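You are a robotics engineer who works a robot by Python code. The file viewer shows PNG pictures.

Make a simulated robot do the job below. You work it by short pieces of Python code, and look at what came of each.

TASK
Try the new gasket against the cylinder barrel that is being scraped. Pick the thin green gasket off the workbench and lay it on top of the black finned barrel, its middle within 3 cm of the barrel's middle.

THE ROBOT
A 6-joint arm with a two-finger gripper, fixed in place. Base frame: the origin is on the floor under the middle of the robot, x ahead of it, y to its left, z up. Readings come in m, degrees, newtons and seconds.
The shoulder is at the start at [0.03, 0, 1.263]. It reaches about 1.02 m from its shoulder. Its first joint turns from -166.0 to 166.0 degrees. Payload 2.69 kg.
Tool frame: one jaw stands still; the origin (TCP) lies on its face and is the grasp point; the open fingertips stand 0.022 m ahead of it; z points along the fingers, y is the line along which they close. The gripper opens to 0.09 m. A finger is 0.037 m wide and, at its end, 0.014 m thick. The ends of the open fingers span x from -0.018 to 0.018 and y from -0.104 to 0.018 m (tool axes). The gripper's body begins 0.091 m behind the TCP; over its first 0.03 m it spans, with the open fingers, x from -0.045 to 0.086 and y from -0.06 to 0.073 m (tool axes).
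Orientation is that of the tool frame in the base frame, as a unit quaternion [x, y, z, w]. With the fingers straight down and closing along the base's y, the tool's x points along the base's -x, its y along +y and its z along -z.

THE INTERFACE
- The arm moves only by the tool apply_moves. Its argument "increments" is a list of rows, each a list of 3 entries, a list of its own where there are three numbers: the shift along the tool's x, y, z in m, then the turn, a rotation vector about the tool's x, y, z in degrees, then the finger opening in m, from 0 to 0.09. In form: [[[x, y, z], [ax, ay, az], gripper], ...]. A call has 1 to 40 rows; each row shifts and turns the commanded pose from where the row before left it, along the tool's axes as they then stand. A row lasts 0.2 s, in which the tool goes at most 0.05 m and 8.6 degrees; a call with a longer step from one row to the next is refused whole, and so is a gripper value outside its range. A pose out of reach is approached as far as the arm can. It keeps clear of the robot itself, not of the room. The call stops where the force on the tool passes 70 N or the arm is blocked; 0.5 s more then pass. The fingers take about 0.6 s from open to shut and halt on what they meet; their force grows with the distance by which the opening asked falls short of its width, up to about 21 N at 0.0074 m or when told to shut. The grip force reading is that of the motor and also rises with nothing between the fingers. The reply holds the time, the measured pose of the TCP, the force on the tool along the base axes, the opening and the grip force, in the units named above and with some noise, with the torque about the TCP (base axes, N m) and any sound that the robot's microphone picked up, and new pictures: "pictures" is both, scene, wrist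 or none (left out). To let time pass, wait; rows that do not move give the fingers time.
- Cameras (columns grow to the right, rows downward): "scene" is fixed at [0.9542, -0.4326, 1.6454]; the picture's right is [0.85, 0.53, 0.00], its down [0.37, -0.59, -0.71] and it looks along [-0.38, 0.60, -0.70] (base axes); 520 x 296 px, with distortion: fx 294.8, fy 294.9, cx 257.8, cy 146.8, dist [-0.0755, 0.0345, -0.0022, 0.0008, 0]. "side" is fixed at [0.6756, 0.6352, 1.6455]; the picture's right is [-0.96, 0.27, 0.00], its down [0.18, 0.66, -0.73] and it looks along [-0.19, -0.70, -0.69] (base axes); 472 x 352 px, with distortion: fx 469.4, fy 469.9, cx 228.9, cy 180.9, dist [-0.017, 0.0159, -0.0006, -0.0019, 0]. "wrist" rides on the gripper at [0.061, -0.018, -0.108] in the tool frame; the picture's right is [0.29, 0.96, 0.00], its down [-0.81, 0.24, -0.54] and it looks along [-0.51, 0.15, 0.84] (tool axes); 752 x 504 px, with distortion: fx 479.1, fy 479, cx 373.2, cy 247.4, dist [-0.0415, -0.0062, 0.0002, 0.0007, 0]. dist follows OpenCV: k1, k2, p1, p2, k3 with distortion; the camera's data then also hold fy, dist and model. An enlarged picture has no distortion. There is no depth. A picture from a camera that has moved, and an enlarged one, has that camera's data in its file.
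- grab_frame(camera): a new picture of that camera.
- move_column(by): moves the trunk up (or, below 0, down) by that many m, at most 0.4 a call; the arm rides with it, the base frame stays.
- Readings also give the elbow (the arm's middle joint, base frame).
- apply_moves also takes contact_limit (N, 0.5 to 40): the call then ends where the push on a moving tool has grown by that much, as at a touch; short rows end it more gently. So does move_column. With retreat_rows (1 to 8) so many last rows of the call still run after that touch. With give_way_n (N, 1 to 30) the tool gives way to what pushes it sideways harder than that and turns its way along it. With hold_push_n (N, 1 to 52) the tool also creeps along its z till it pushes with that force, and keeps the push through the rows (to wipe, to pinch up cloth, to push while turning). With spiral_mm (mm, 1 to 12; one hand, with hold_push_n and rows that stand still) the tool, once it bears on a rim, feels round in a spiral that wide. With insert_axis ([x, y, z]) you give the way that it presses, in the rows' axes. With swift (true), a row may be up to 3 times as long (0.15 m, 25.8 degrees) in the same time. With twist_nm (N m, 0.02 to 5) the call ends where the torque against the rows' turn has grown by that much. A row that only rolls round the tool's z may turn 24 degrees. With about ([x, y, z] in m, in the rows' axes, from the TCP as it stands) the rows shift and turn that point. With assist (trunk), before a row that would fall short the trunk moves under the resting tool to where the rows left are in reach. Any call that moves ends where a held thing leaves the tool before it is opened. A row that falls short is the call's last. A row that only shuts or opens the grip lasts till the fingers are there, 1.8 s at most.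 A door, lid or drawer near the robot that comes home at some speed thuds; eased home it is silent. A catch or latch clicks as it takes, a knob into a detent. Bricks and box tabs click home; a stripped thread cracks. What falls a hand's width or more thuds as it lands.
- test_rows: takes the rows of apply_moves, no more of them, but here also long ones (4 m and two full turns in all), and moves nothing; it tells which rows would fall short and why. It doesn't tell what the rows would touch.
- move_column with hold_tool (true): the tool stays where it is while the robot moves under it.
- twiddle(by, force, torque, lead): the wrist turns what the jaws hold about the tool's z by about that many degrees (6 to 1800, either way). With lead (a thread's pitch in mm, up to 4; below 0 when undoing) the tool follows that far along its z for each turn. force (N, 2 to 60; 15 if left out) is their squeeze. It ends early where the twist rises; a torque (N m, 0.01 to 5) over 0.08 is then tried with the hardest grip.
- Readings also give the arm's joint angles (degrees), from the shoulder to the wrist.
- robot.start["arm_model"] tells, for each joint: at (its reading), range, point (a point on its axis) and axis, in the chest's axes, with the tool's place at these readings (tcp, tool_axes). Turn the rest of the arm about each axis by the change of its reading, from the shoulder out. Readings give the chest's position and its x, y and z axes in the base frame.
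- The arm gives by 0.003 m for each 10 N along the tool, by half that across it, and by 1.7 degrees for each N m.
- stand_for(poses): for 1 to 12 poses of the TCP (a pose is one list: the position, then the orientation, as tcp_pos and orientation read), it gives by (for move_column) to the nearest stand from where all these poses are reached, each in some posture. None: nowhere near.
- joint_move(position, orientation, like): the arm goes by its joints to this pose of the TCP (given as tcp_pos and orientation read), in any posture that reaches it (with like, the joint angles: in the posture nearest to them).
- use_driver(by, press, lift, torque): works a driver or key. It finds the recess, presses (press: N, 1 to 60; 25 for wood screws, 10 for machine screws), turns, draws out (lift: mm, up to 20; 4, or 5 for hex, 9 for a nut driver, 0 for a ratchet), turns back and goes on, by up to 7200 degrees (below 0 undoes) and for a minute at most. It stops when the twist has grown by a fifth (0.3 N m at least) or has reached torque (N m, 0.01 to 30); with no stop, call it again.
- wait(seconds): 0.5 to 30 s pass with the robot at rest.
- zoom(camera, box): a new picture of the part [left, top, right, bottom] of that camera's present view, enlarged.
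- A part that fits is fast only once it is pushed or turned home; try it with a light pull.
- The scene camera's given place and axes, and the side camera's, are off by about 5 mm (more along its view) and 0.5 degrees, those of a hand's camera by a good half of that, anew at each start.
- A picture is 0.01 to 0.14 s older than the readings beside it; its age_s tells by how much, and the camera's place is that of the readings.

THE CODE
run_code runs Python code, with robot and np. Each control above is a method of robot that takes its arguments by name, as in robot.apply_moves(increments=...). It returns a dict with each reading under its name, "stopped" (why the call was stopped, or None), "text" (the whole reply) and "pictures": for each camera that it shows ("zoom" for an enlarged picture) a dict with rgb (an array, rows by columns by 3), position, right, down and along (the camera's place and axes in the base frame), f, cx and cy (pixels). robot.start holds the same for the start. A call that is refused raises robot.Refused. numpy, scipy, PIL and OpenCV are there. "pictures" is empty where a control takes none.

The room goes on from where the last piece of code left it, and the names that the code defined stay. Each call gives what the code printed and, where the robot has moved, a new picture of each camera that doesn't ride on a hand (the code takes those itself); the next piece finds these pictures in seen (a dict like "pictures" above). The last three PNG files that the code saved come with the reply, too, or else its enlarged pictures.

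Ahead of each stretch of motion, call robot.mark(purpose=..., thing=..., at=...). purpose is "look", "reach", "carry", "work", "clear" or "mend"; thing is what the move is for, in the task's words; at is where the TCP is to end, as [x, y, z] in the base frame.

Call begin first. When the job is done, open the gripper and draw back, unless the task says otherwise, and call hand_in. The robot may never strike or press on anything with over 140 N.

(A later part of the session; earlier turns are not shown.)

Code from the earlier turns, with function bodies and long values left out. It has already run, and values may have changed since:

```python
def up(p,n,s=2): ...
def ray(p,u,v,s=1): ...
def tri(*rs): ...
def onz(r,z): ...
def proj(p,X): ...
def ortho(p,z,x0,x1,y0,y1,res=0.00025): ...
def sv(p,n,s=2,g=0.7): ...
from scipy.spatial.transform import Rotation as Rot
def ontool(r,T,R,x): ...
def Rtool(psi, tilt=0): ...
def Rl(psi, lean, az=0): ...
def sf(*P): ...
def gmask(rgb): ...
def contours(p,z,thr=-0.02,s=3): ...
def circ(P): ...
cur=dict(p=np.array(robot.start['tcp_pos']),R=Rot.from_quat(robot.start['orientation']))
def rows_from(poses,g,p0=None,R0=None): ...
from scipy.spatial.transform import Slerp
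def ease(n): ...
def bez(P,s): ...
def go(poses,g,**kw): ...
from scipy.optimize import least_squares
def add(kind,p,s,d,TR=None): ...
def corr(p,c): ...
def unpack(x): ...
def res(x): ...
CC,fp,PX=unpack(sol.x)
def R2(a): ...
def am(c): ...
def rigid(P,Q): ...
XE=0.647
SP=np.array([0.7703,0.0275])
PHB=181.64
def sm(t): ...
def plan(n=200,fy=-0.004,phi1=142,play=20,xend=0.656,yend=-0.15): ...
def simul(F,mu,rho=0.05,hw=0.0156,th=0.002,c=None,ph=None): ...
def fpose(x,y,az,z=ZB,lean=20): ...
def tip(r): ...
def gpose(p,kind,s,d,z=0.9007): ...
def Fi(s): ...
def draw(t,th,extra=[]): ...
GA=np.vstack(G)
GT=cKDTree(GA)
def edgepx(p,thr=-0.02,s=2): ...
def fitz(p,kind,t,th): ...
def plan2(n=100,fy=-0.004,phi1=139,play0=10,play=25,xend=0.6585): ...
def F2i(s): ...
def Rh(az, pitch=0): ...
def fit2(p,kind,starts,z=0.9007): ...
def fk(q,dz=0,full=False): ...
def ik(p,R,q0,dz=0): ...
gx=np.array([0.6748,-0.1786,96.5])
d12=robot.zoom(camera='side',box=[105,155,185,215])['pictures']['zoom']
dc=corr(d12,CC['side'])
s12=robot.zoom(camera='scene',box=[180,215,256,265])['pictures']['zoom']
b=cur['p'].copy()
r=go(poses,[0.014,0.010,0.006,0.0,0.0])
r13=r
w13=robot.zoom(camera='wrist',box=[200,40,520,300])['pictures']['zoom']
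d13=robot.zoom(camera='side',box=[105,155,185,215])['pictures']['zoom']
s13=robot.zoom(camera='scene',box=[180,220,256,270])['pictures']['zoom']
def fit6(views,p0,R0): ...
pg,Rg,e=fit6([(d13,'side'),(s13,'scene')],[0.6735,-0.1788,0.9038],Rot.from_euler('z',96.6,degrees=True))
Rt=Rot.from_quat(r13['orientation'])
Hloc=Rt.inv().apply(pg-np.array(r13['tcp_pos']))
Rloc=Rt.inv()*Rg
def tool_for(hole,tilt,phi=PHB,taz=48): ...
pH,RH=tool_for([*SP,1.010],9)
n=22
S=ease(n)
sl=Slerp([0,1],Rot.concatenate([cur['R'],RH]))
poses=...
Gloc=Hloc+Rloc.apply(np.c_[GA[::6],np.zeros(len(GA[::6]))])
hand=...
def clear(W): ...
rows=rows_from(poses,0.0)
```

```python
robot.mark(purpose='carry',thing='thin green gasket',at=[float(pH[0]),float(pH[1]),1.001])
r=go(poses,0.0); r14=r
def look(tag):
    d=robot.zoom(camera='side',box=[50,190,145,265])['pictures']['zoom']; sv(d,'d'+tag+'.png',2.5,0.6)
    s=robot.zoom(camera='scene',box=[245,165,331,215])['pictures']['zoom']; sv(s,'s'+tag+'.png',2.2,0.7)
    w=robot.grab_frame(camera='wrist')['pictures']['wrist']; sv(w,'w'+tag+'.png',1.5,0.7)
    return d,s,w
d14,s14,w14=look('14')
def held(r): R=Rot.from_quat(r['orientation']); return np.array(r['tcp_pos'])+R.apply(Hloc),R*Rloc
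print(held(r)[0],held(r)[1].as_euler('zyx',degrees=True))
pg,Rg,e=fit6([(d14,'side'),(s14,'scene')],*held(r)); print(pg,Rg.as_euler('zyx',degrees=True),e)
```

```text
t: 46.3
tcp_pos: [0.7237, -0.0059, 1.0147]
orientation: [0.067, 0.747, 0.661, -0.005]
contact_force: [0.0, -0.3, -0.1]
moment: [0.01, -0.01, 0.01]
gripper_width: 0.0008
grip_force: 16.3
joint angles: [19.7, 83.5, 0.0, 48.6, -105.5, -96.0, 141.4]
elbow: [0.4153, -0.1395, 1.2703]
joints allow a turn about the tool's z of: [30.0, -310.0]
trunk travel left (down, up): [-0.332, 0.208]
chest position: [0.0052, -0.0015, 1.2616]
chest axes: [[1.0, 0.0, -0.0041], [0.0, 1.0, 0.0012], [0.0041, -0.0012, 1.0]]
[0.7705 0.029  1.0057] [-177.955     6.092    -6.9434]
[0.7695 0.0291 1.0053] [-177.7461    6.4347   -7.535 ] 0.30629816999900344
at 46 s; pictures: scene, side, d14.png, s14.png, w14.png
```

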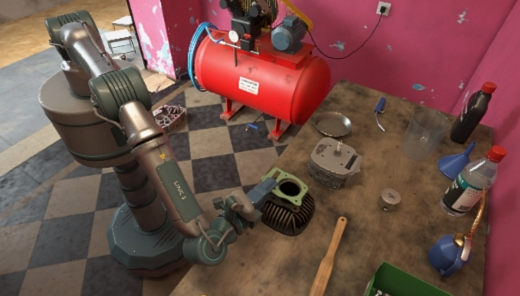

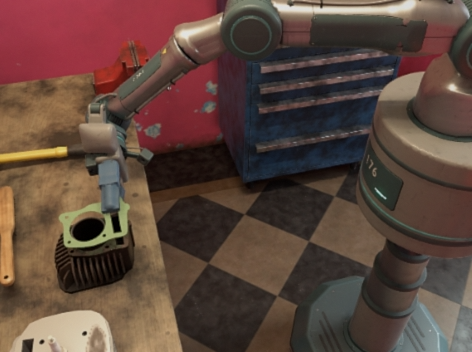

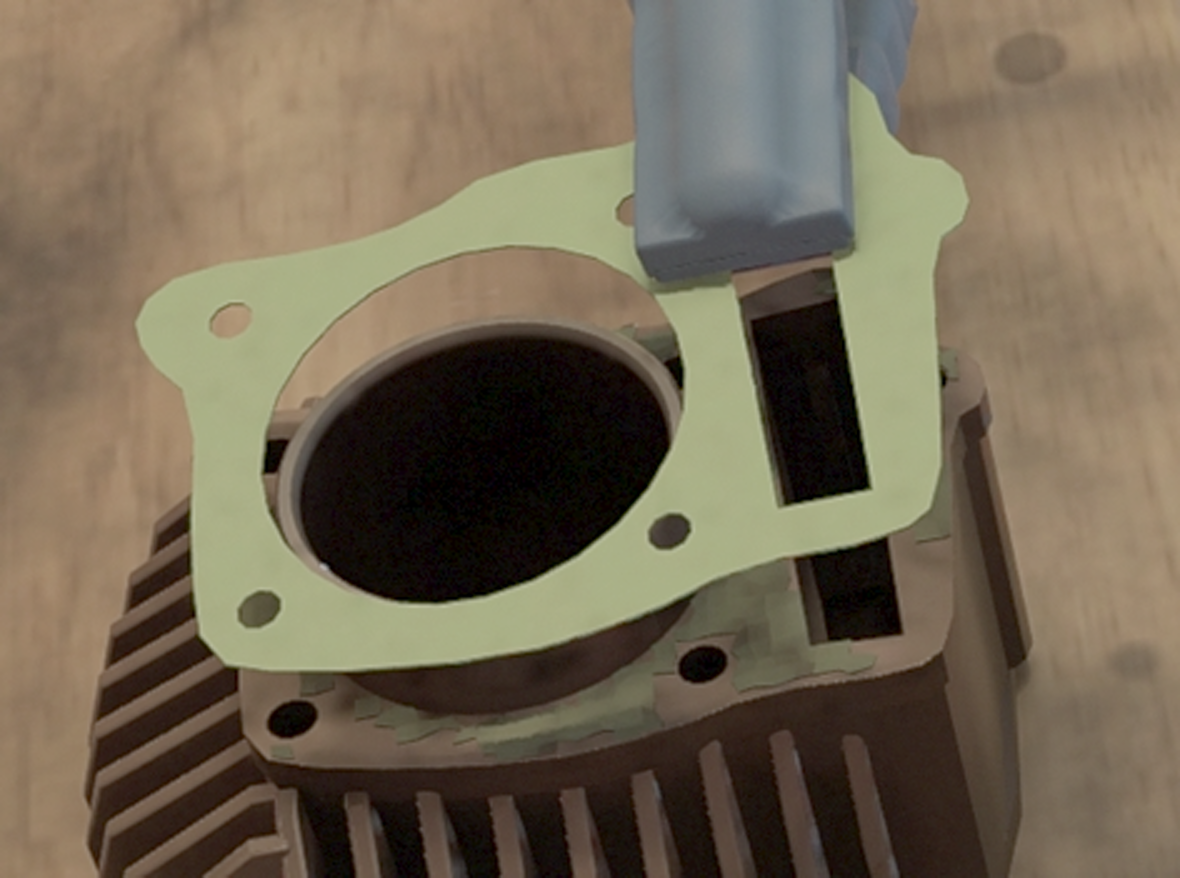

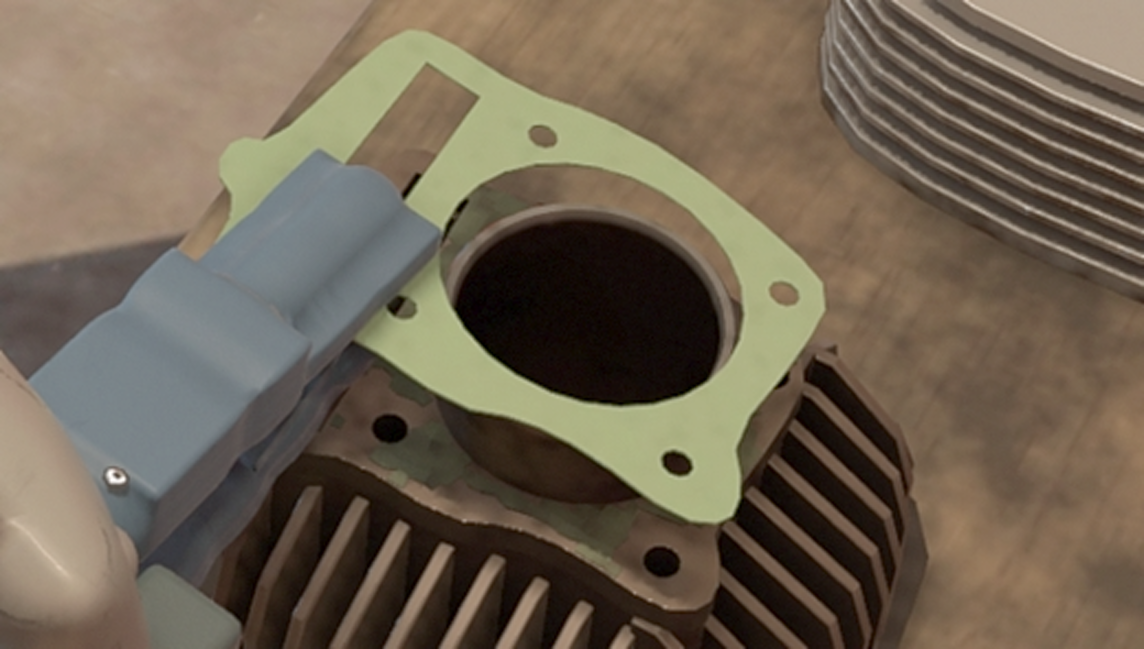

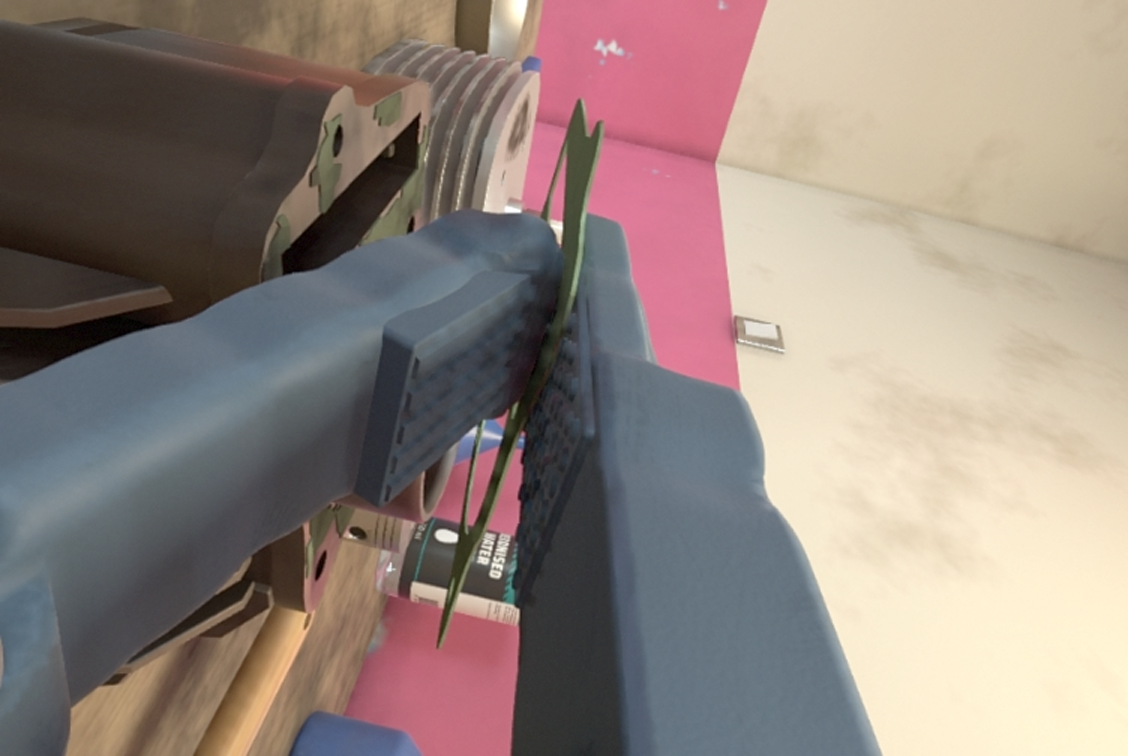

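```python
b=cur['p'].copy(); c=np.array([0.0009,-0.0014,0])
poses=[(b+c*a+[0,0,-d],RH) for a,d in ((0.5,0.0015),(1,0.0035),(1,0.0053),(1,0.0068),(1,0.008),(1,0.009))]
r=go(poses,0.0,contact_limit=2); r15=r
d15,s15,w15=look('15')
print(held(r)[0],held(r)[1].as_euler('zyx',degrees=True))
pg,Rg,e=fit6([(d15,'side'),(s15,'scene')],*held(r)); print(pg,Rg.as_euler('zyx',degrees=True),e)
```

```text
t: 47.8
tcp_pos: [0.7232, -0.0087, 1.005]
orientation: [0.067, 0.747, 0.661, -0.005]
contact_force: [-0.7, -0.4, -0.2]
moment: [-0.03, 0.01, -0.01]
gripper_width: 0.0008
grip_force: 16.5
joint angles: [19.9, 85.0, 0.0, 46.8, -105.5, -96.2, 141.7]
elbow: [0.4124, -0.1392, 1.2602]
joints allow a turn about the tool's z of: [30.0, -310.0]
trunk travel left (down, up): [-0.332, 0.208]
chest position: [0.0053, -0.0015, 1.2616]
chest axes: [[1.0, 0.0, -0.0042], [0.0, 1.0, 0.0012], [0.0042, -0.0012, 1.0]]
[0.77   0.0262 0.996 ] [-177.955     6.092    -6.9434]
[0.7702 0.0273 0.9953] [-177.8547    6.4618   -7.3528] 0.35828594007658876
at 48 s; pictures: scene, side, d15.png, s15.png, w15.png
```

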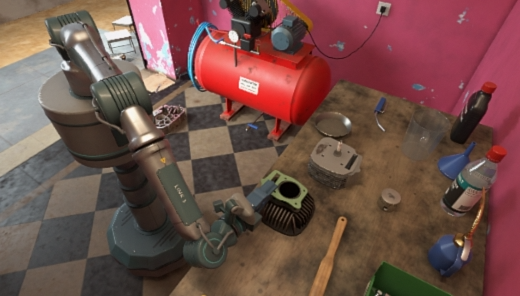

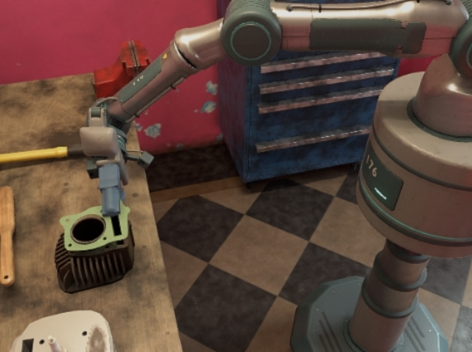

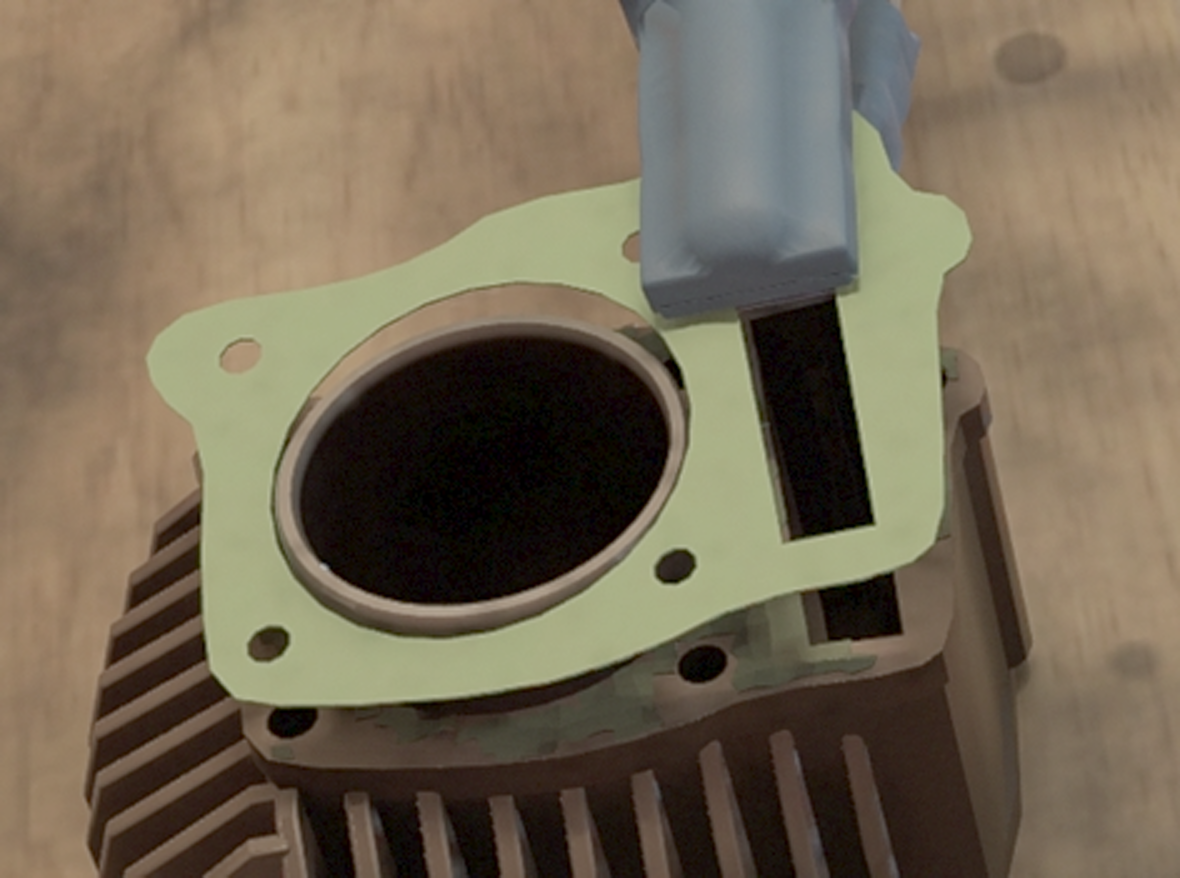

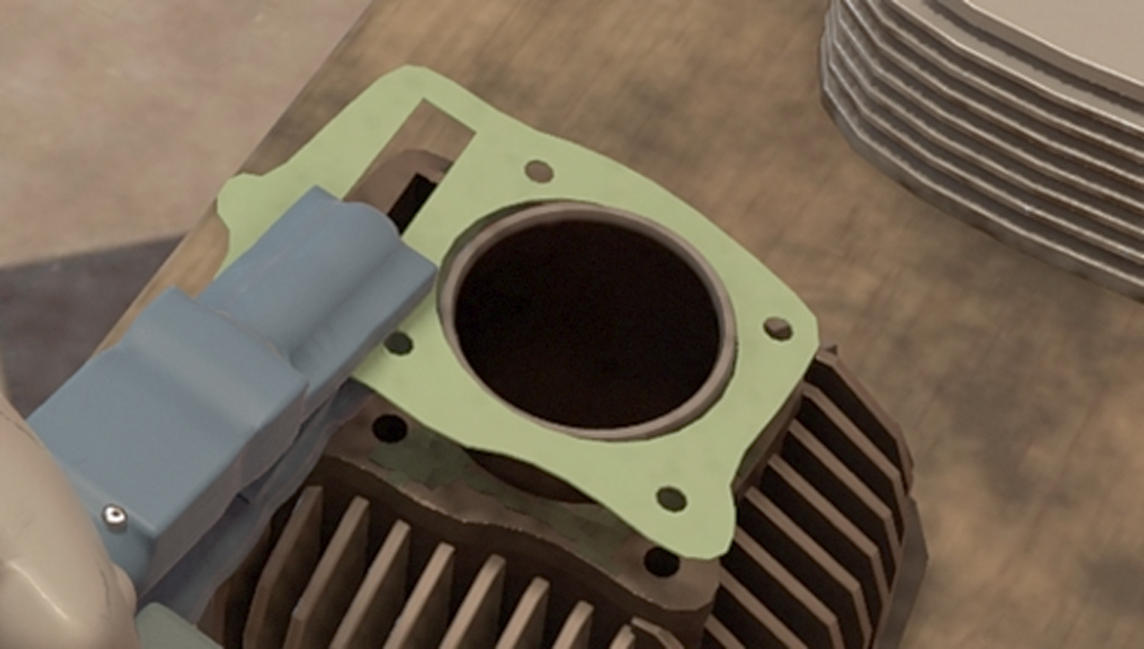

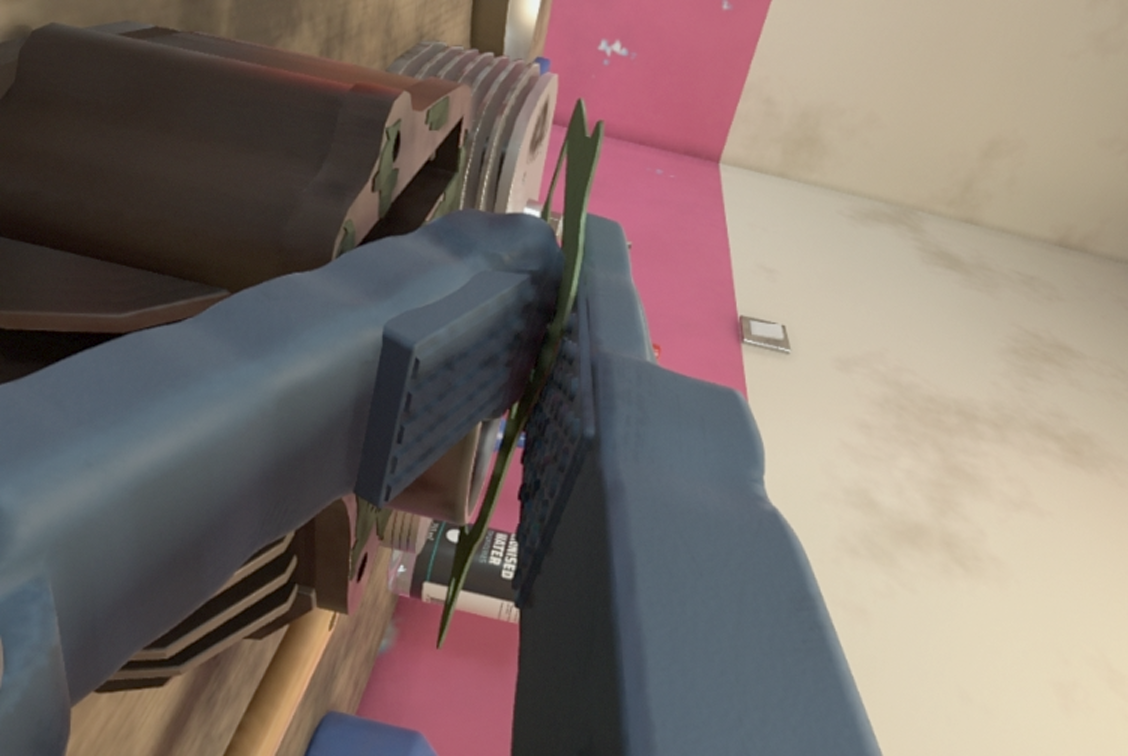

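```python
robot.mark(purpose='clear',thing='thin green gasket',at=[0.655,-0.095,1.03])
b=cur['p'].copy()
r=go([(b+[0,0,-0.001],RH),(b+[0,0,-0.001],RH)],[0.0,0.005]); r16=r
d16,s16,w16=look('16')
pg,Rg,e=fit6([(d16,'side'),(s16,'scene')],[0.770,0.027,0.986],Rot.from_euler('zyx',[-178,9,-10],degrees=True)); print(pg,Rg.as_euler('zyx',degrees=True),e)
```

```text
t: 48.6
tcp_pos: [0.7238, -0.0078, 1.0047]
orientation: [0.071, 0.748, 0.66, -0.008]
contact_force: [0.0, 0.3, -0.4]
moment: [0.01, -0.02, -0.02]
gripper_width: 0.0048
grip_force: 0.0
joint angles: [19.9, 85.0, 0.0, 46.9, -105.7, -96.1, 142.1]
elbow: [0.4129, -0.141, 1.257]
joints allow a turn about the tool's z of: [30.0, -310.0]
trunk travel left (down, up): [-0.332, 0.208]
chest position: [0.0053, -0.0015, 1.2616]
chest axes: [[1.0, 0.0, -0.0042], [0.0, 1.0, 0.0012], [0.0042, -0.0012, 1.0]]
[0.7705 0.0278 0.9857] [-179.2615    6.5451  -15.6924] 0.6699899549692566
at 49 s; pictures: scene, side, d16.png, s16.png, w16.png
```

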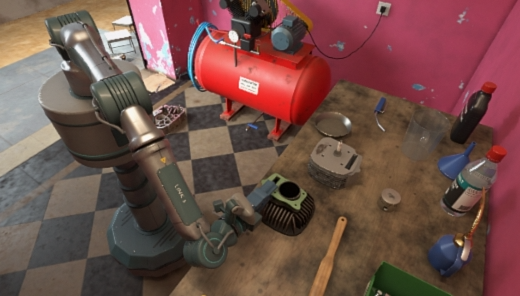

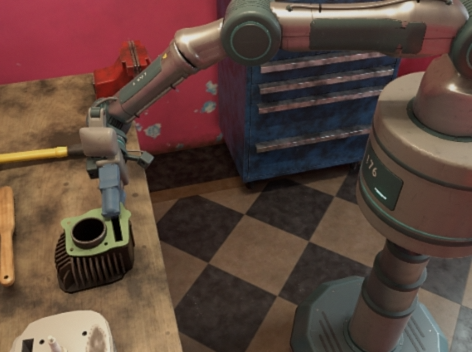

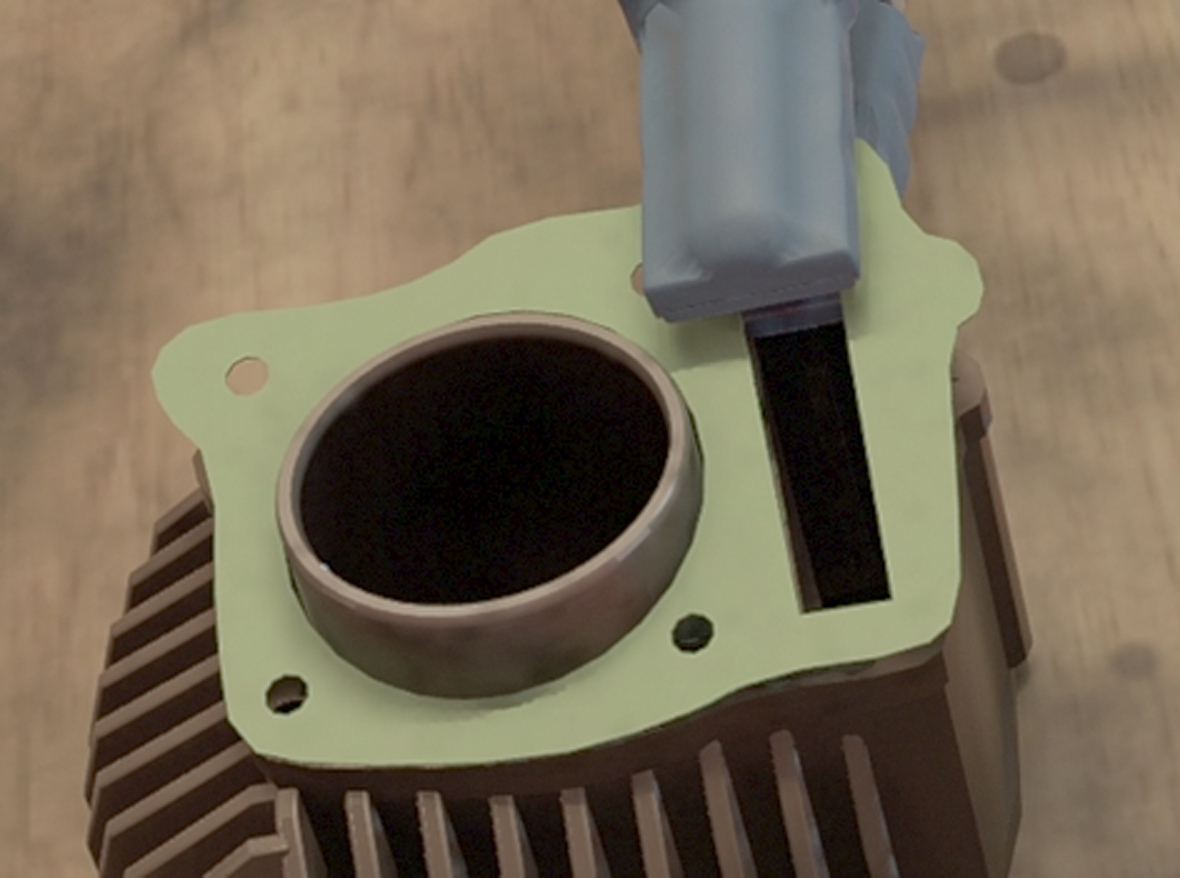

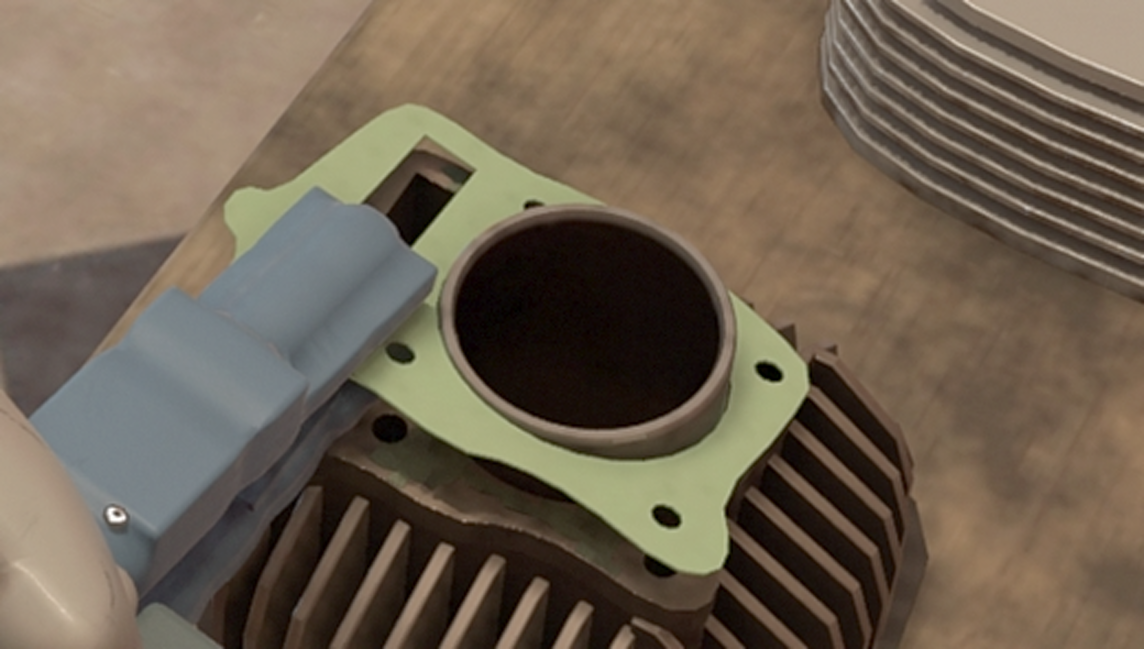

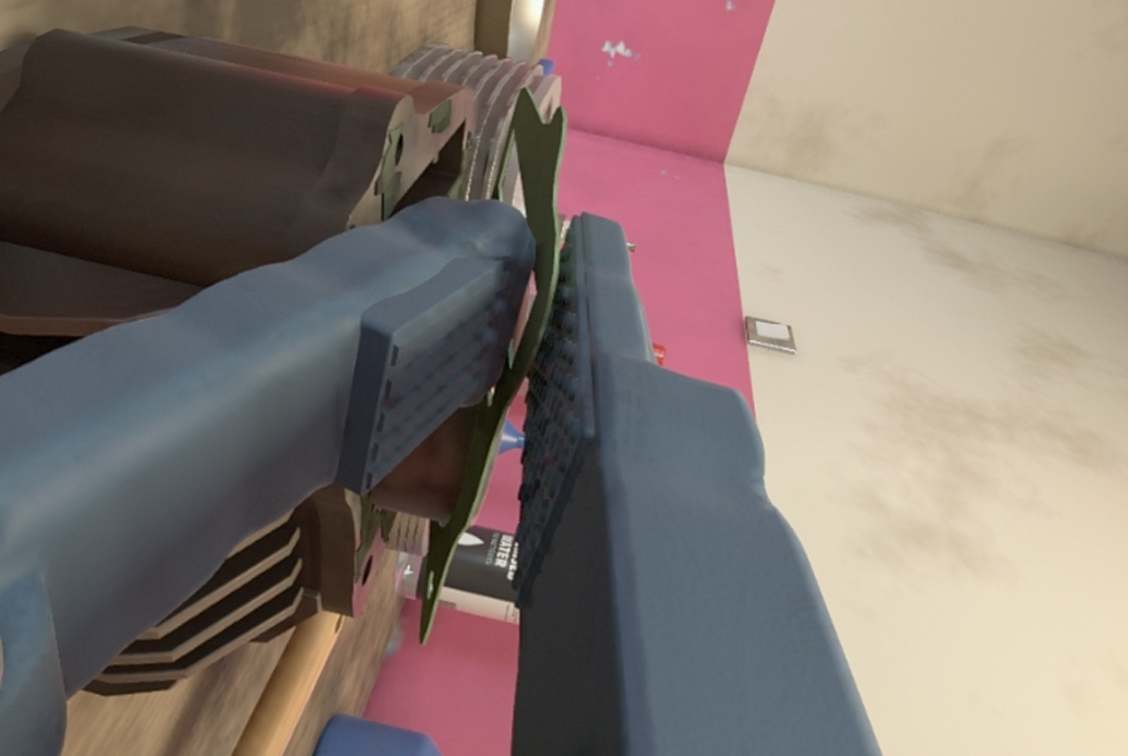

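```python
b=cur['p'].copy(); u=np.array([np.cos(np.radians(222)),np.sin(np.radians(222)),0])
ds=[.002,.006,.011,.016,.021,.026,.032,.039,.048,.060,.075,.091,.105,.115,.120]
poses=[(b+u*d+[0,0,0.035*sm((d-0.045)/0.075)],RH) for d in ds]
gs=[0.005]*9+[0.015,0.03,0.045,0.06,0.075,0.09]
robot.mark(purpose='clear',thing='thin green gasket',at=[float(a) for a in poses[-1][0]])
r=go(poses,gs); r17=r
d17,s17,w17=look('17')
pg,Rg,e=fit6([(d17,'side'),(s17,'scene')],[0.770,0.027,0.973],Rot.from_euler('zyx',[-178,0,0],degrees=True)); print(pg,Rg.as_euler('zyx',degrees=True),e)
```

```text
t: 52.8
tcp_pos: [0.6365, -0.0874, 1.0405]
orientation: [0.072, 0.748, 0.659, -0.006]
contact_force: [-0.4, 0.1, -0.6]
moment: [-0.02, 0.0, 0.02]
gripper_width: 0.0902
grip_force: 0.2
joint angles: [29.0, 73.1, 0.0, 68.3, -113.6, -98.5, 130.9]
elbow: [0.38, -0.1948, 1.3404]
joints allow a turn about the tool's z of: [40.0, -300.0]
trunk travel left (down, up): [-0.332, 0.208]
chest position: [0.0049, -0.0025, 1.2603]
chest axes: [[1.0, 0.0, -0.0038], [0.0, 1.0, 0.0017], [0.0038, -0.0017, 1.0]]
[0.7694 0.0267 0.9723] [-179.5933    0.3453   -0.5826] 0.46695525547129013
at 53 s; pictures: scene, side, d17.png, s17.png, w17.png
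```

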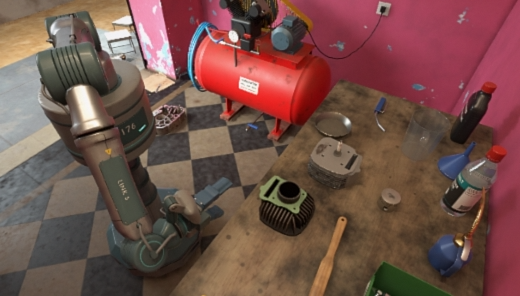

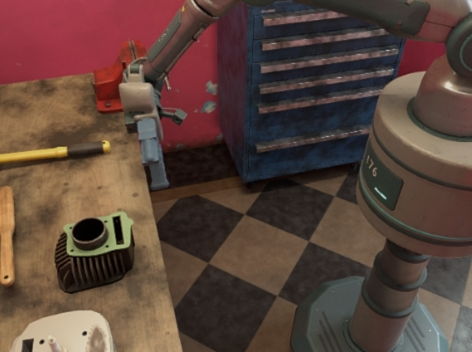

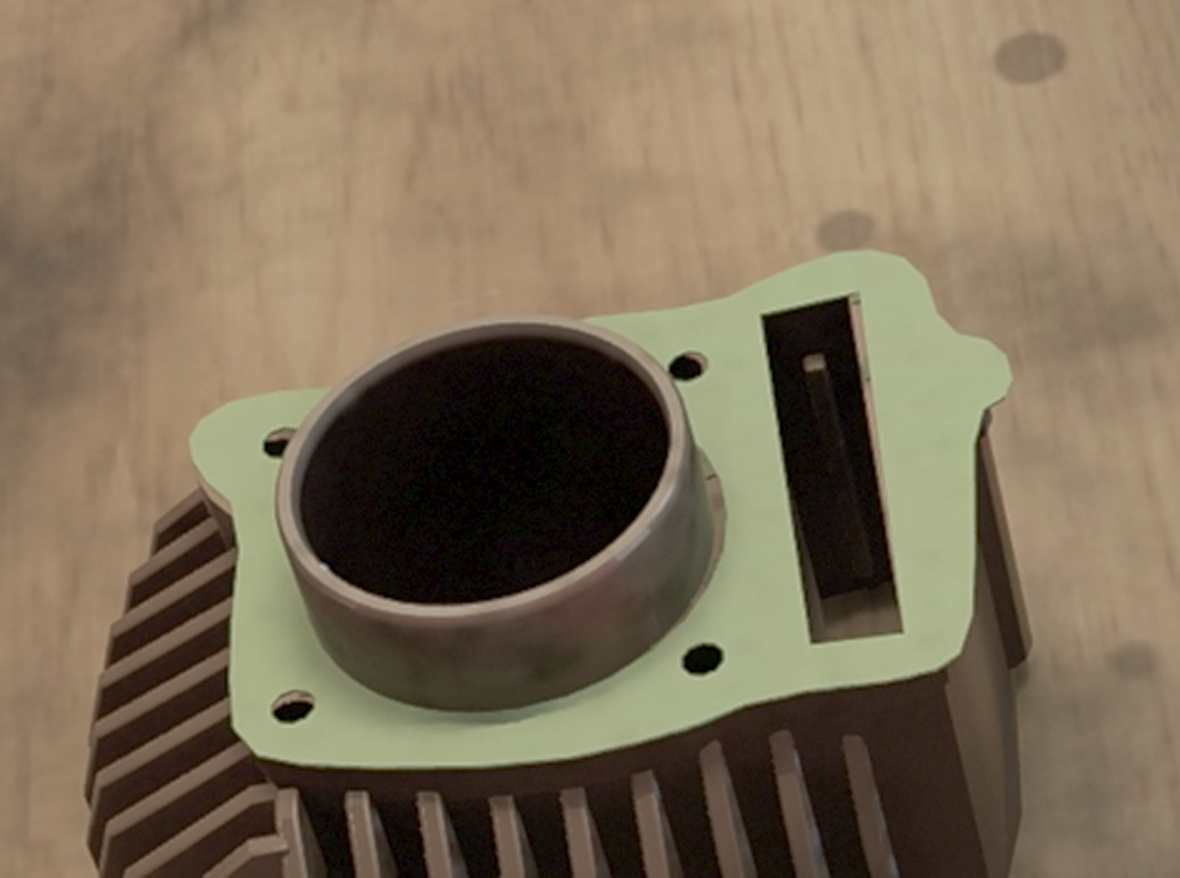

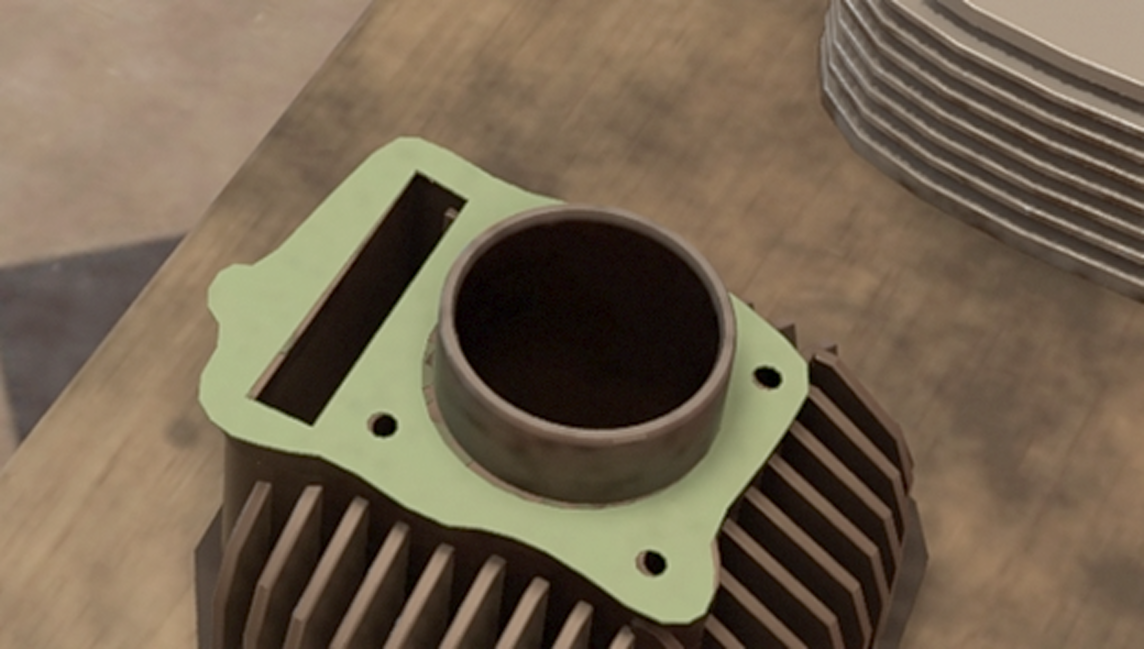

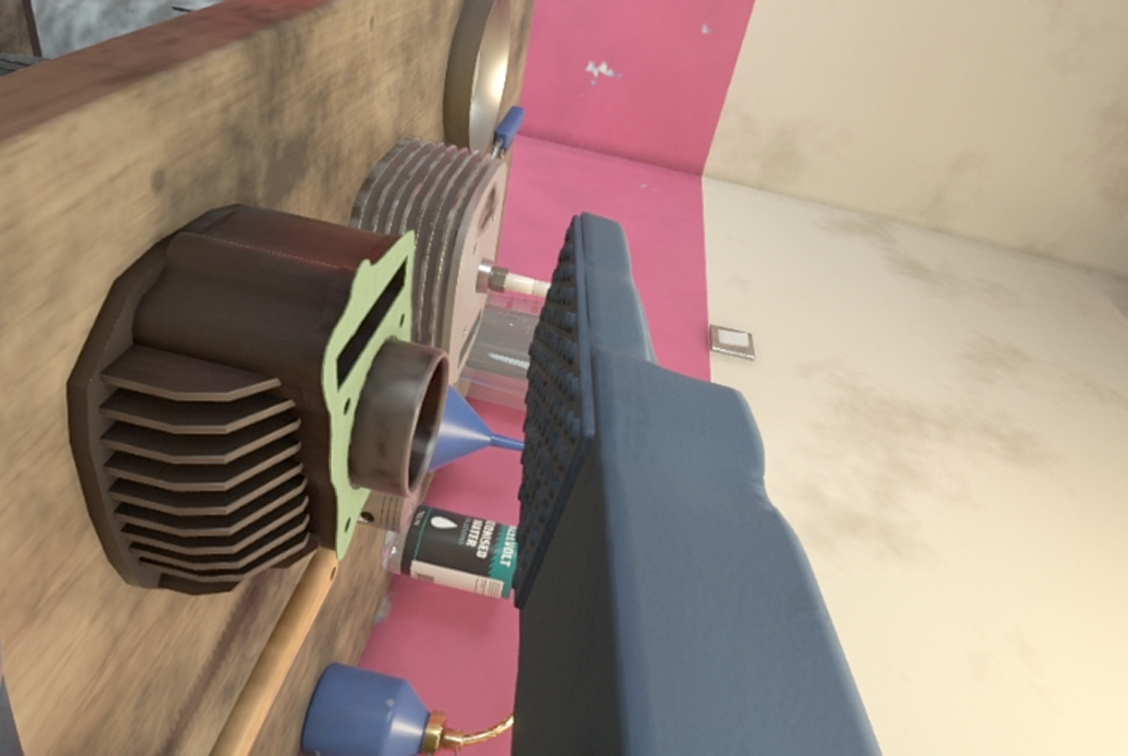

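Request:
hand_in()

```text
Handed in.
```

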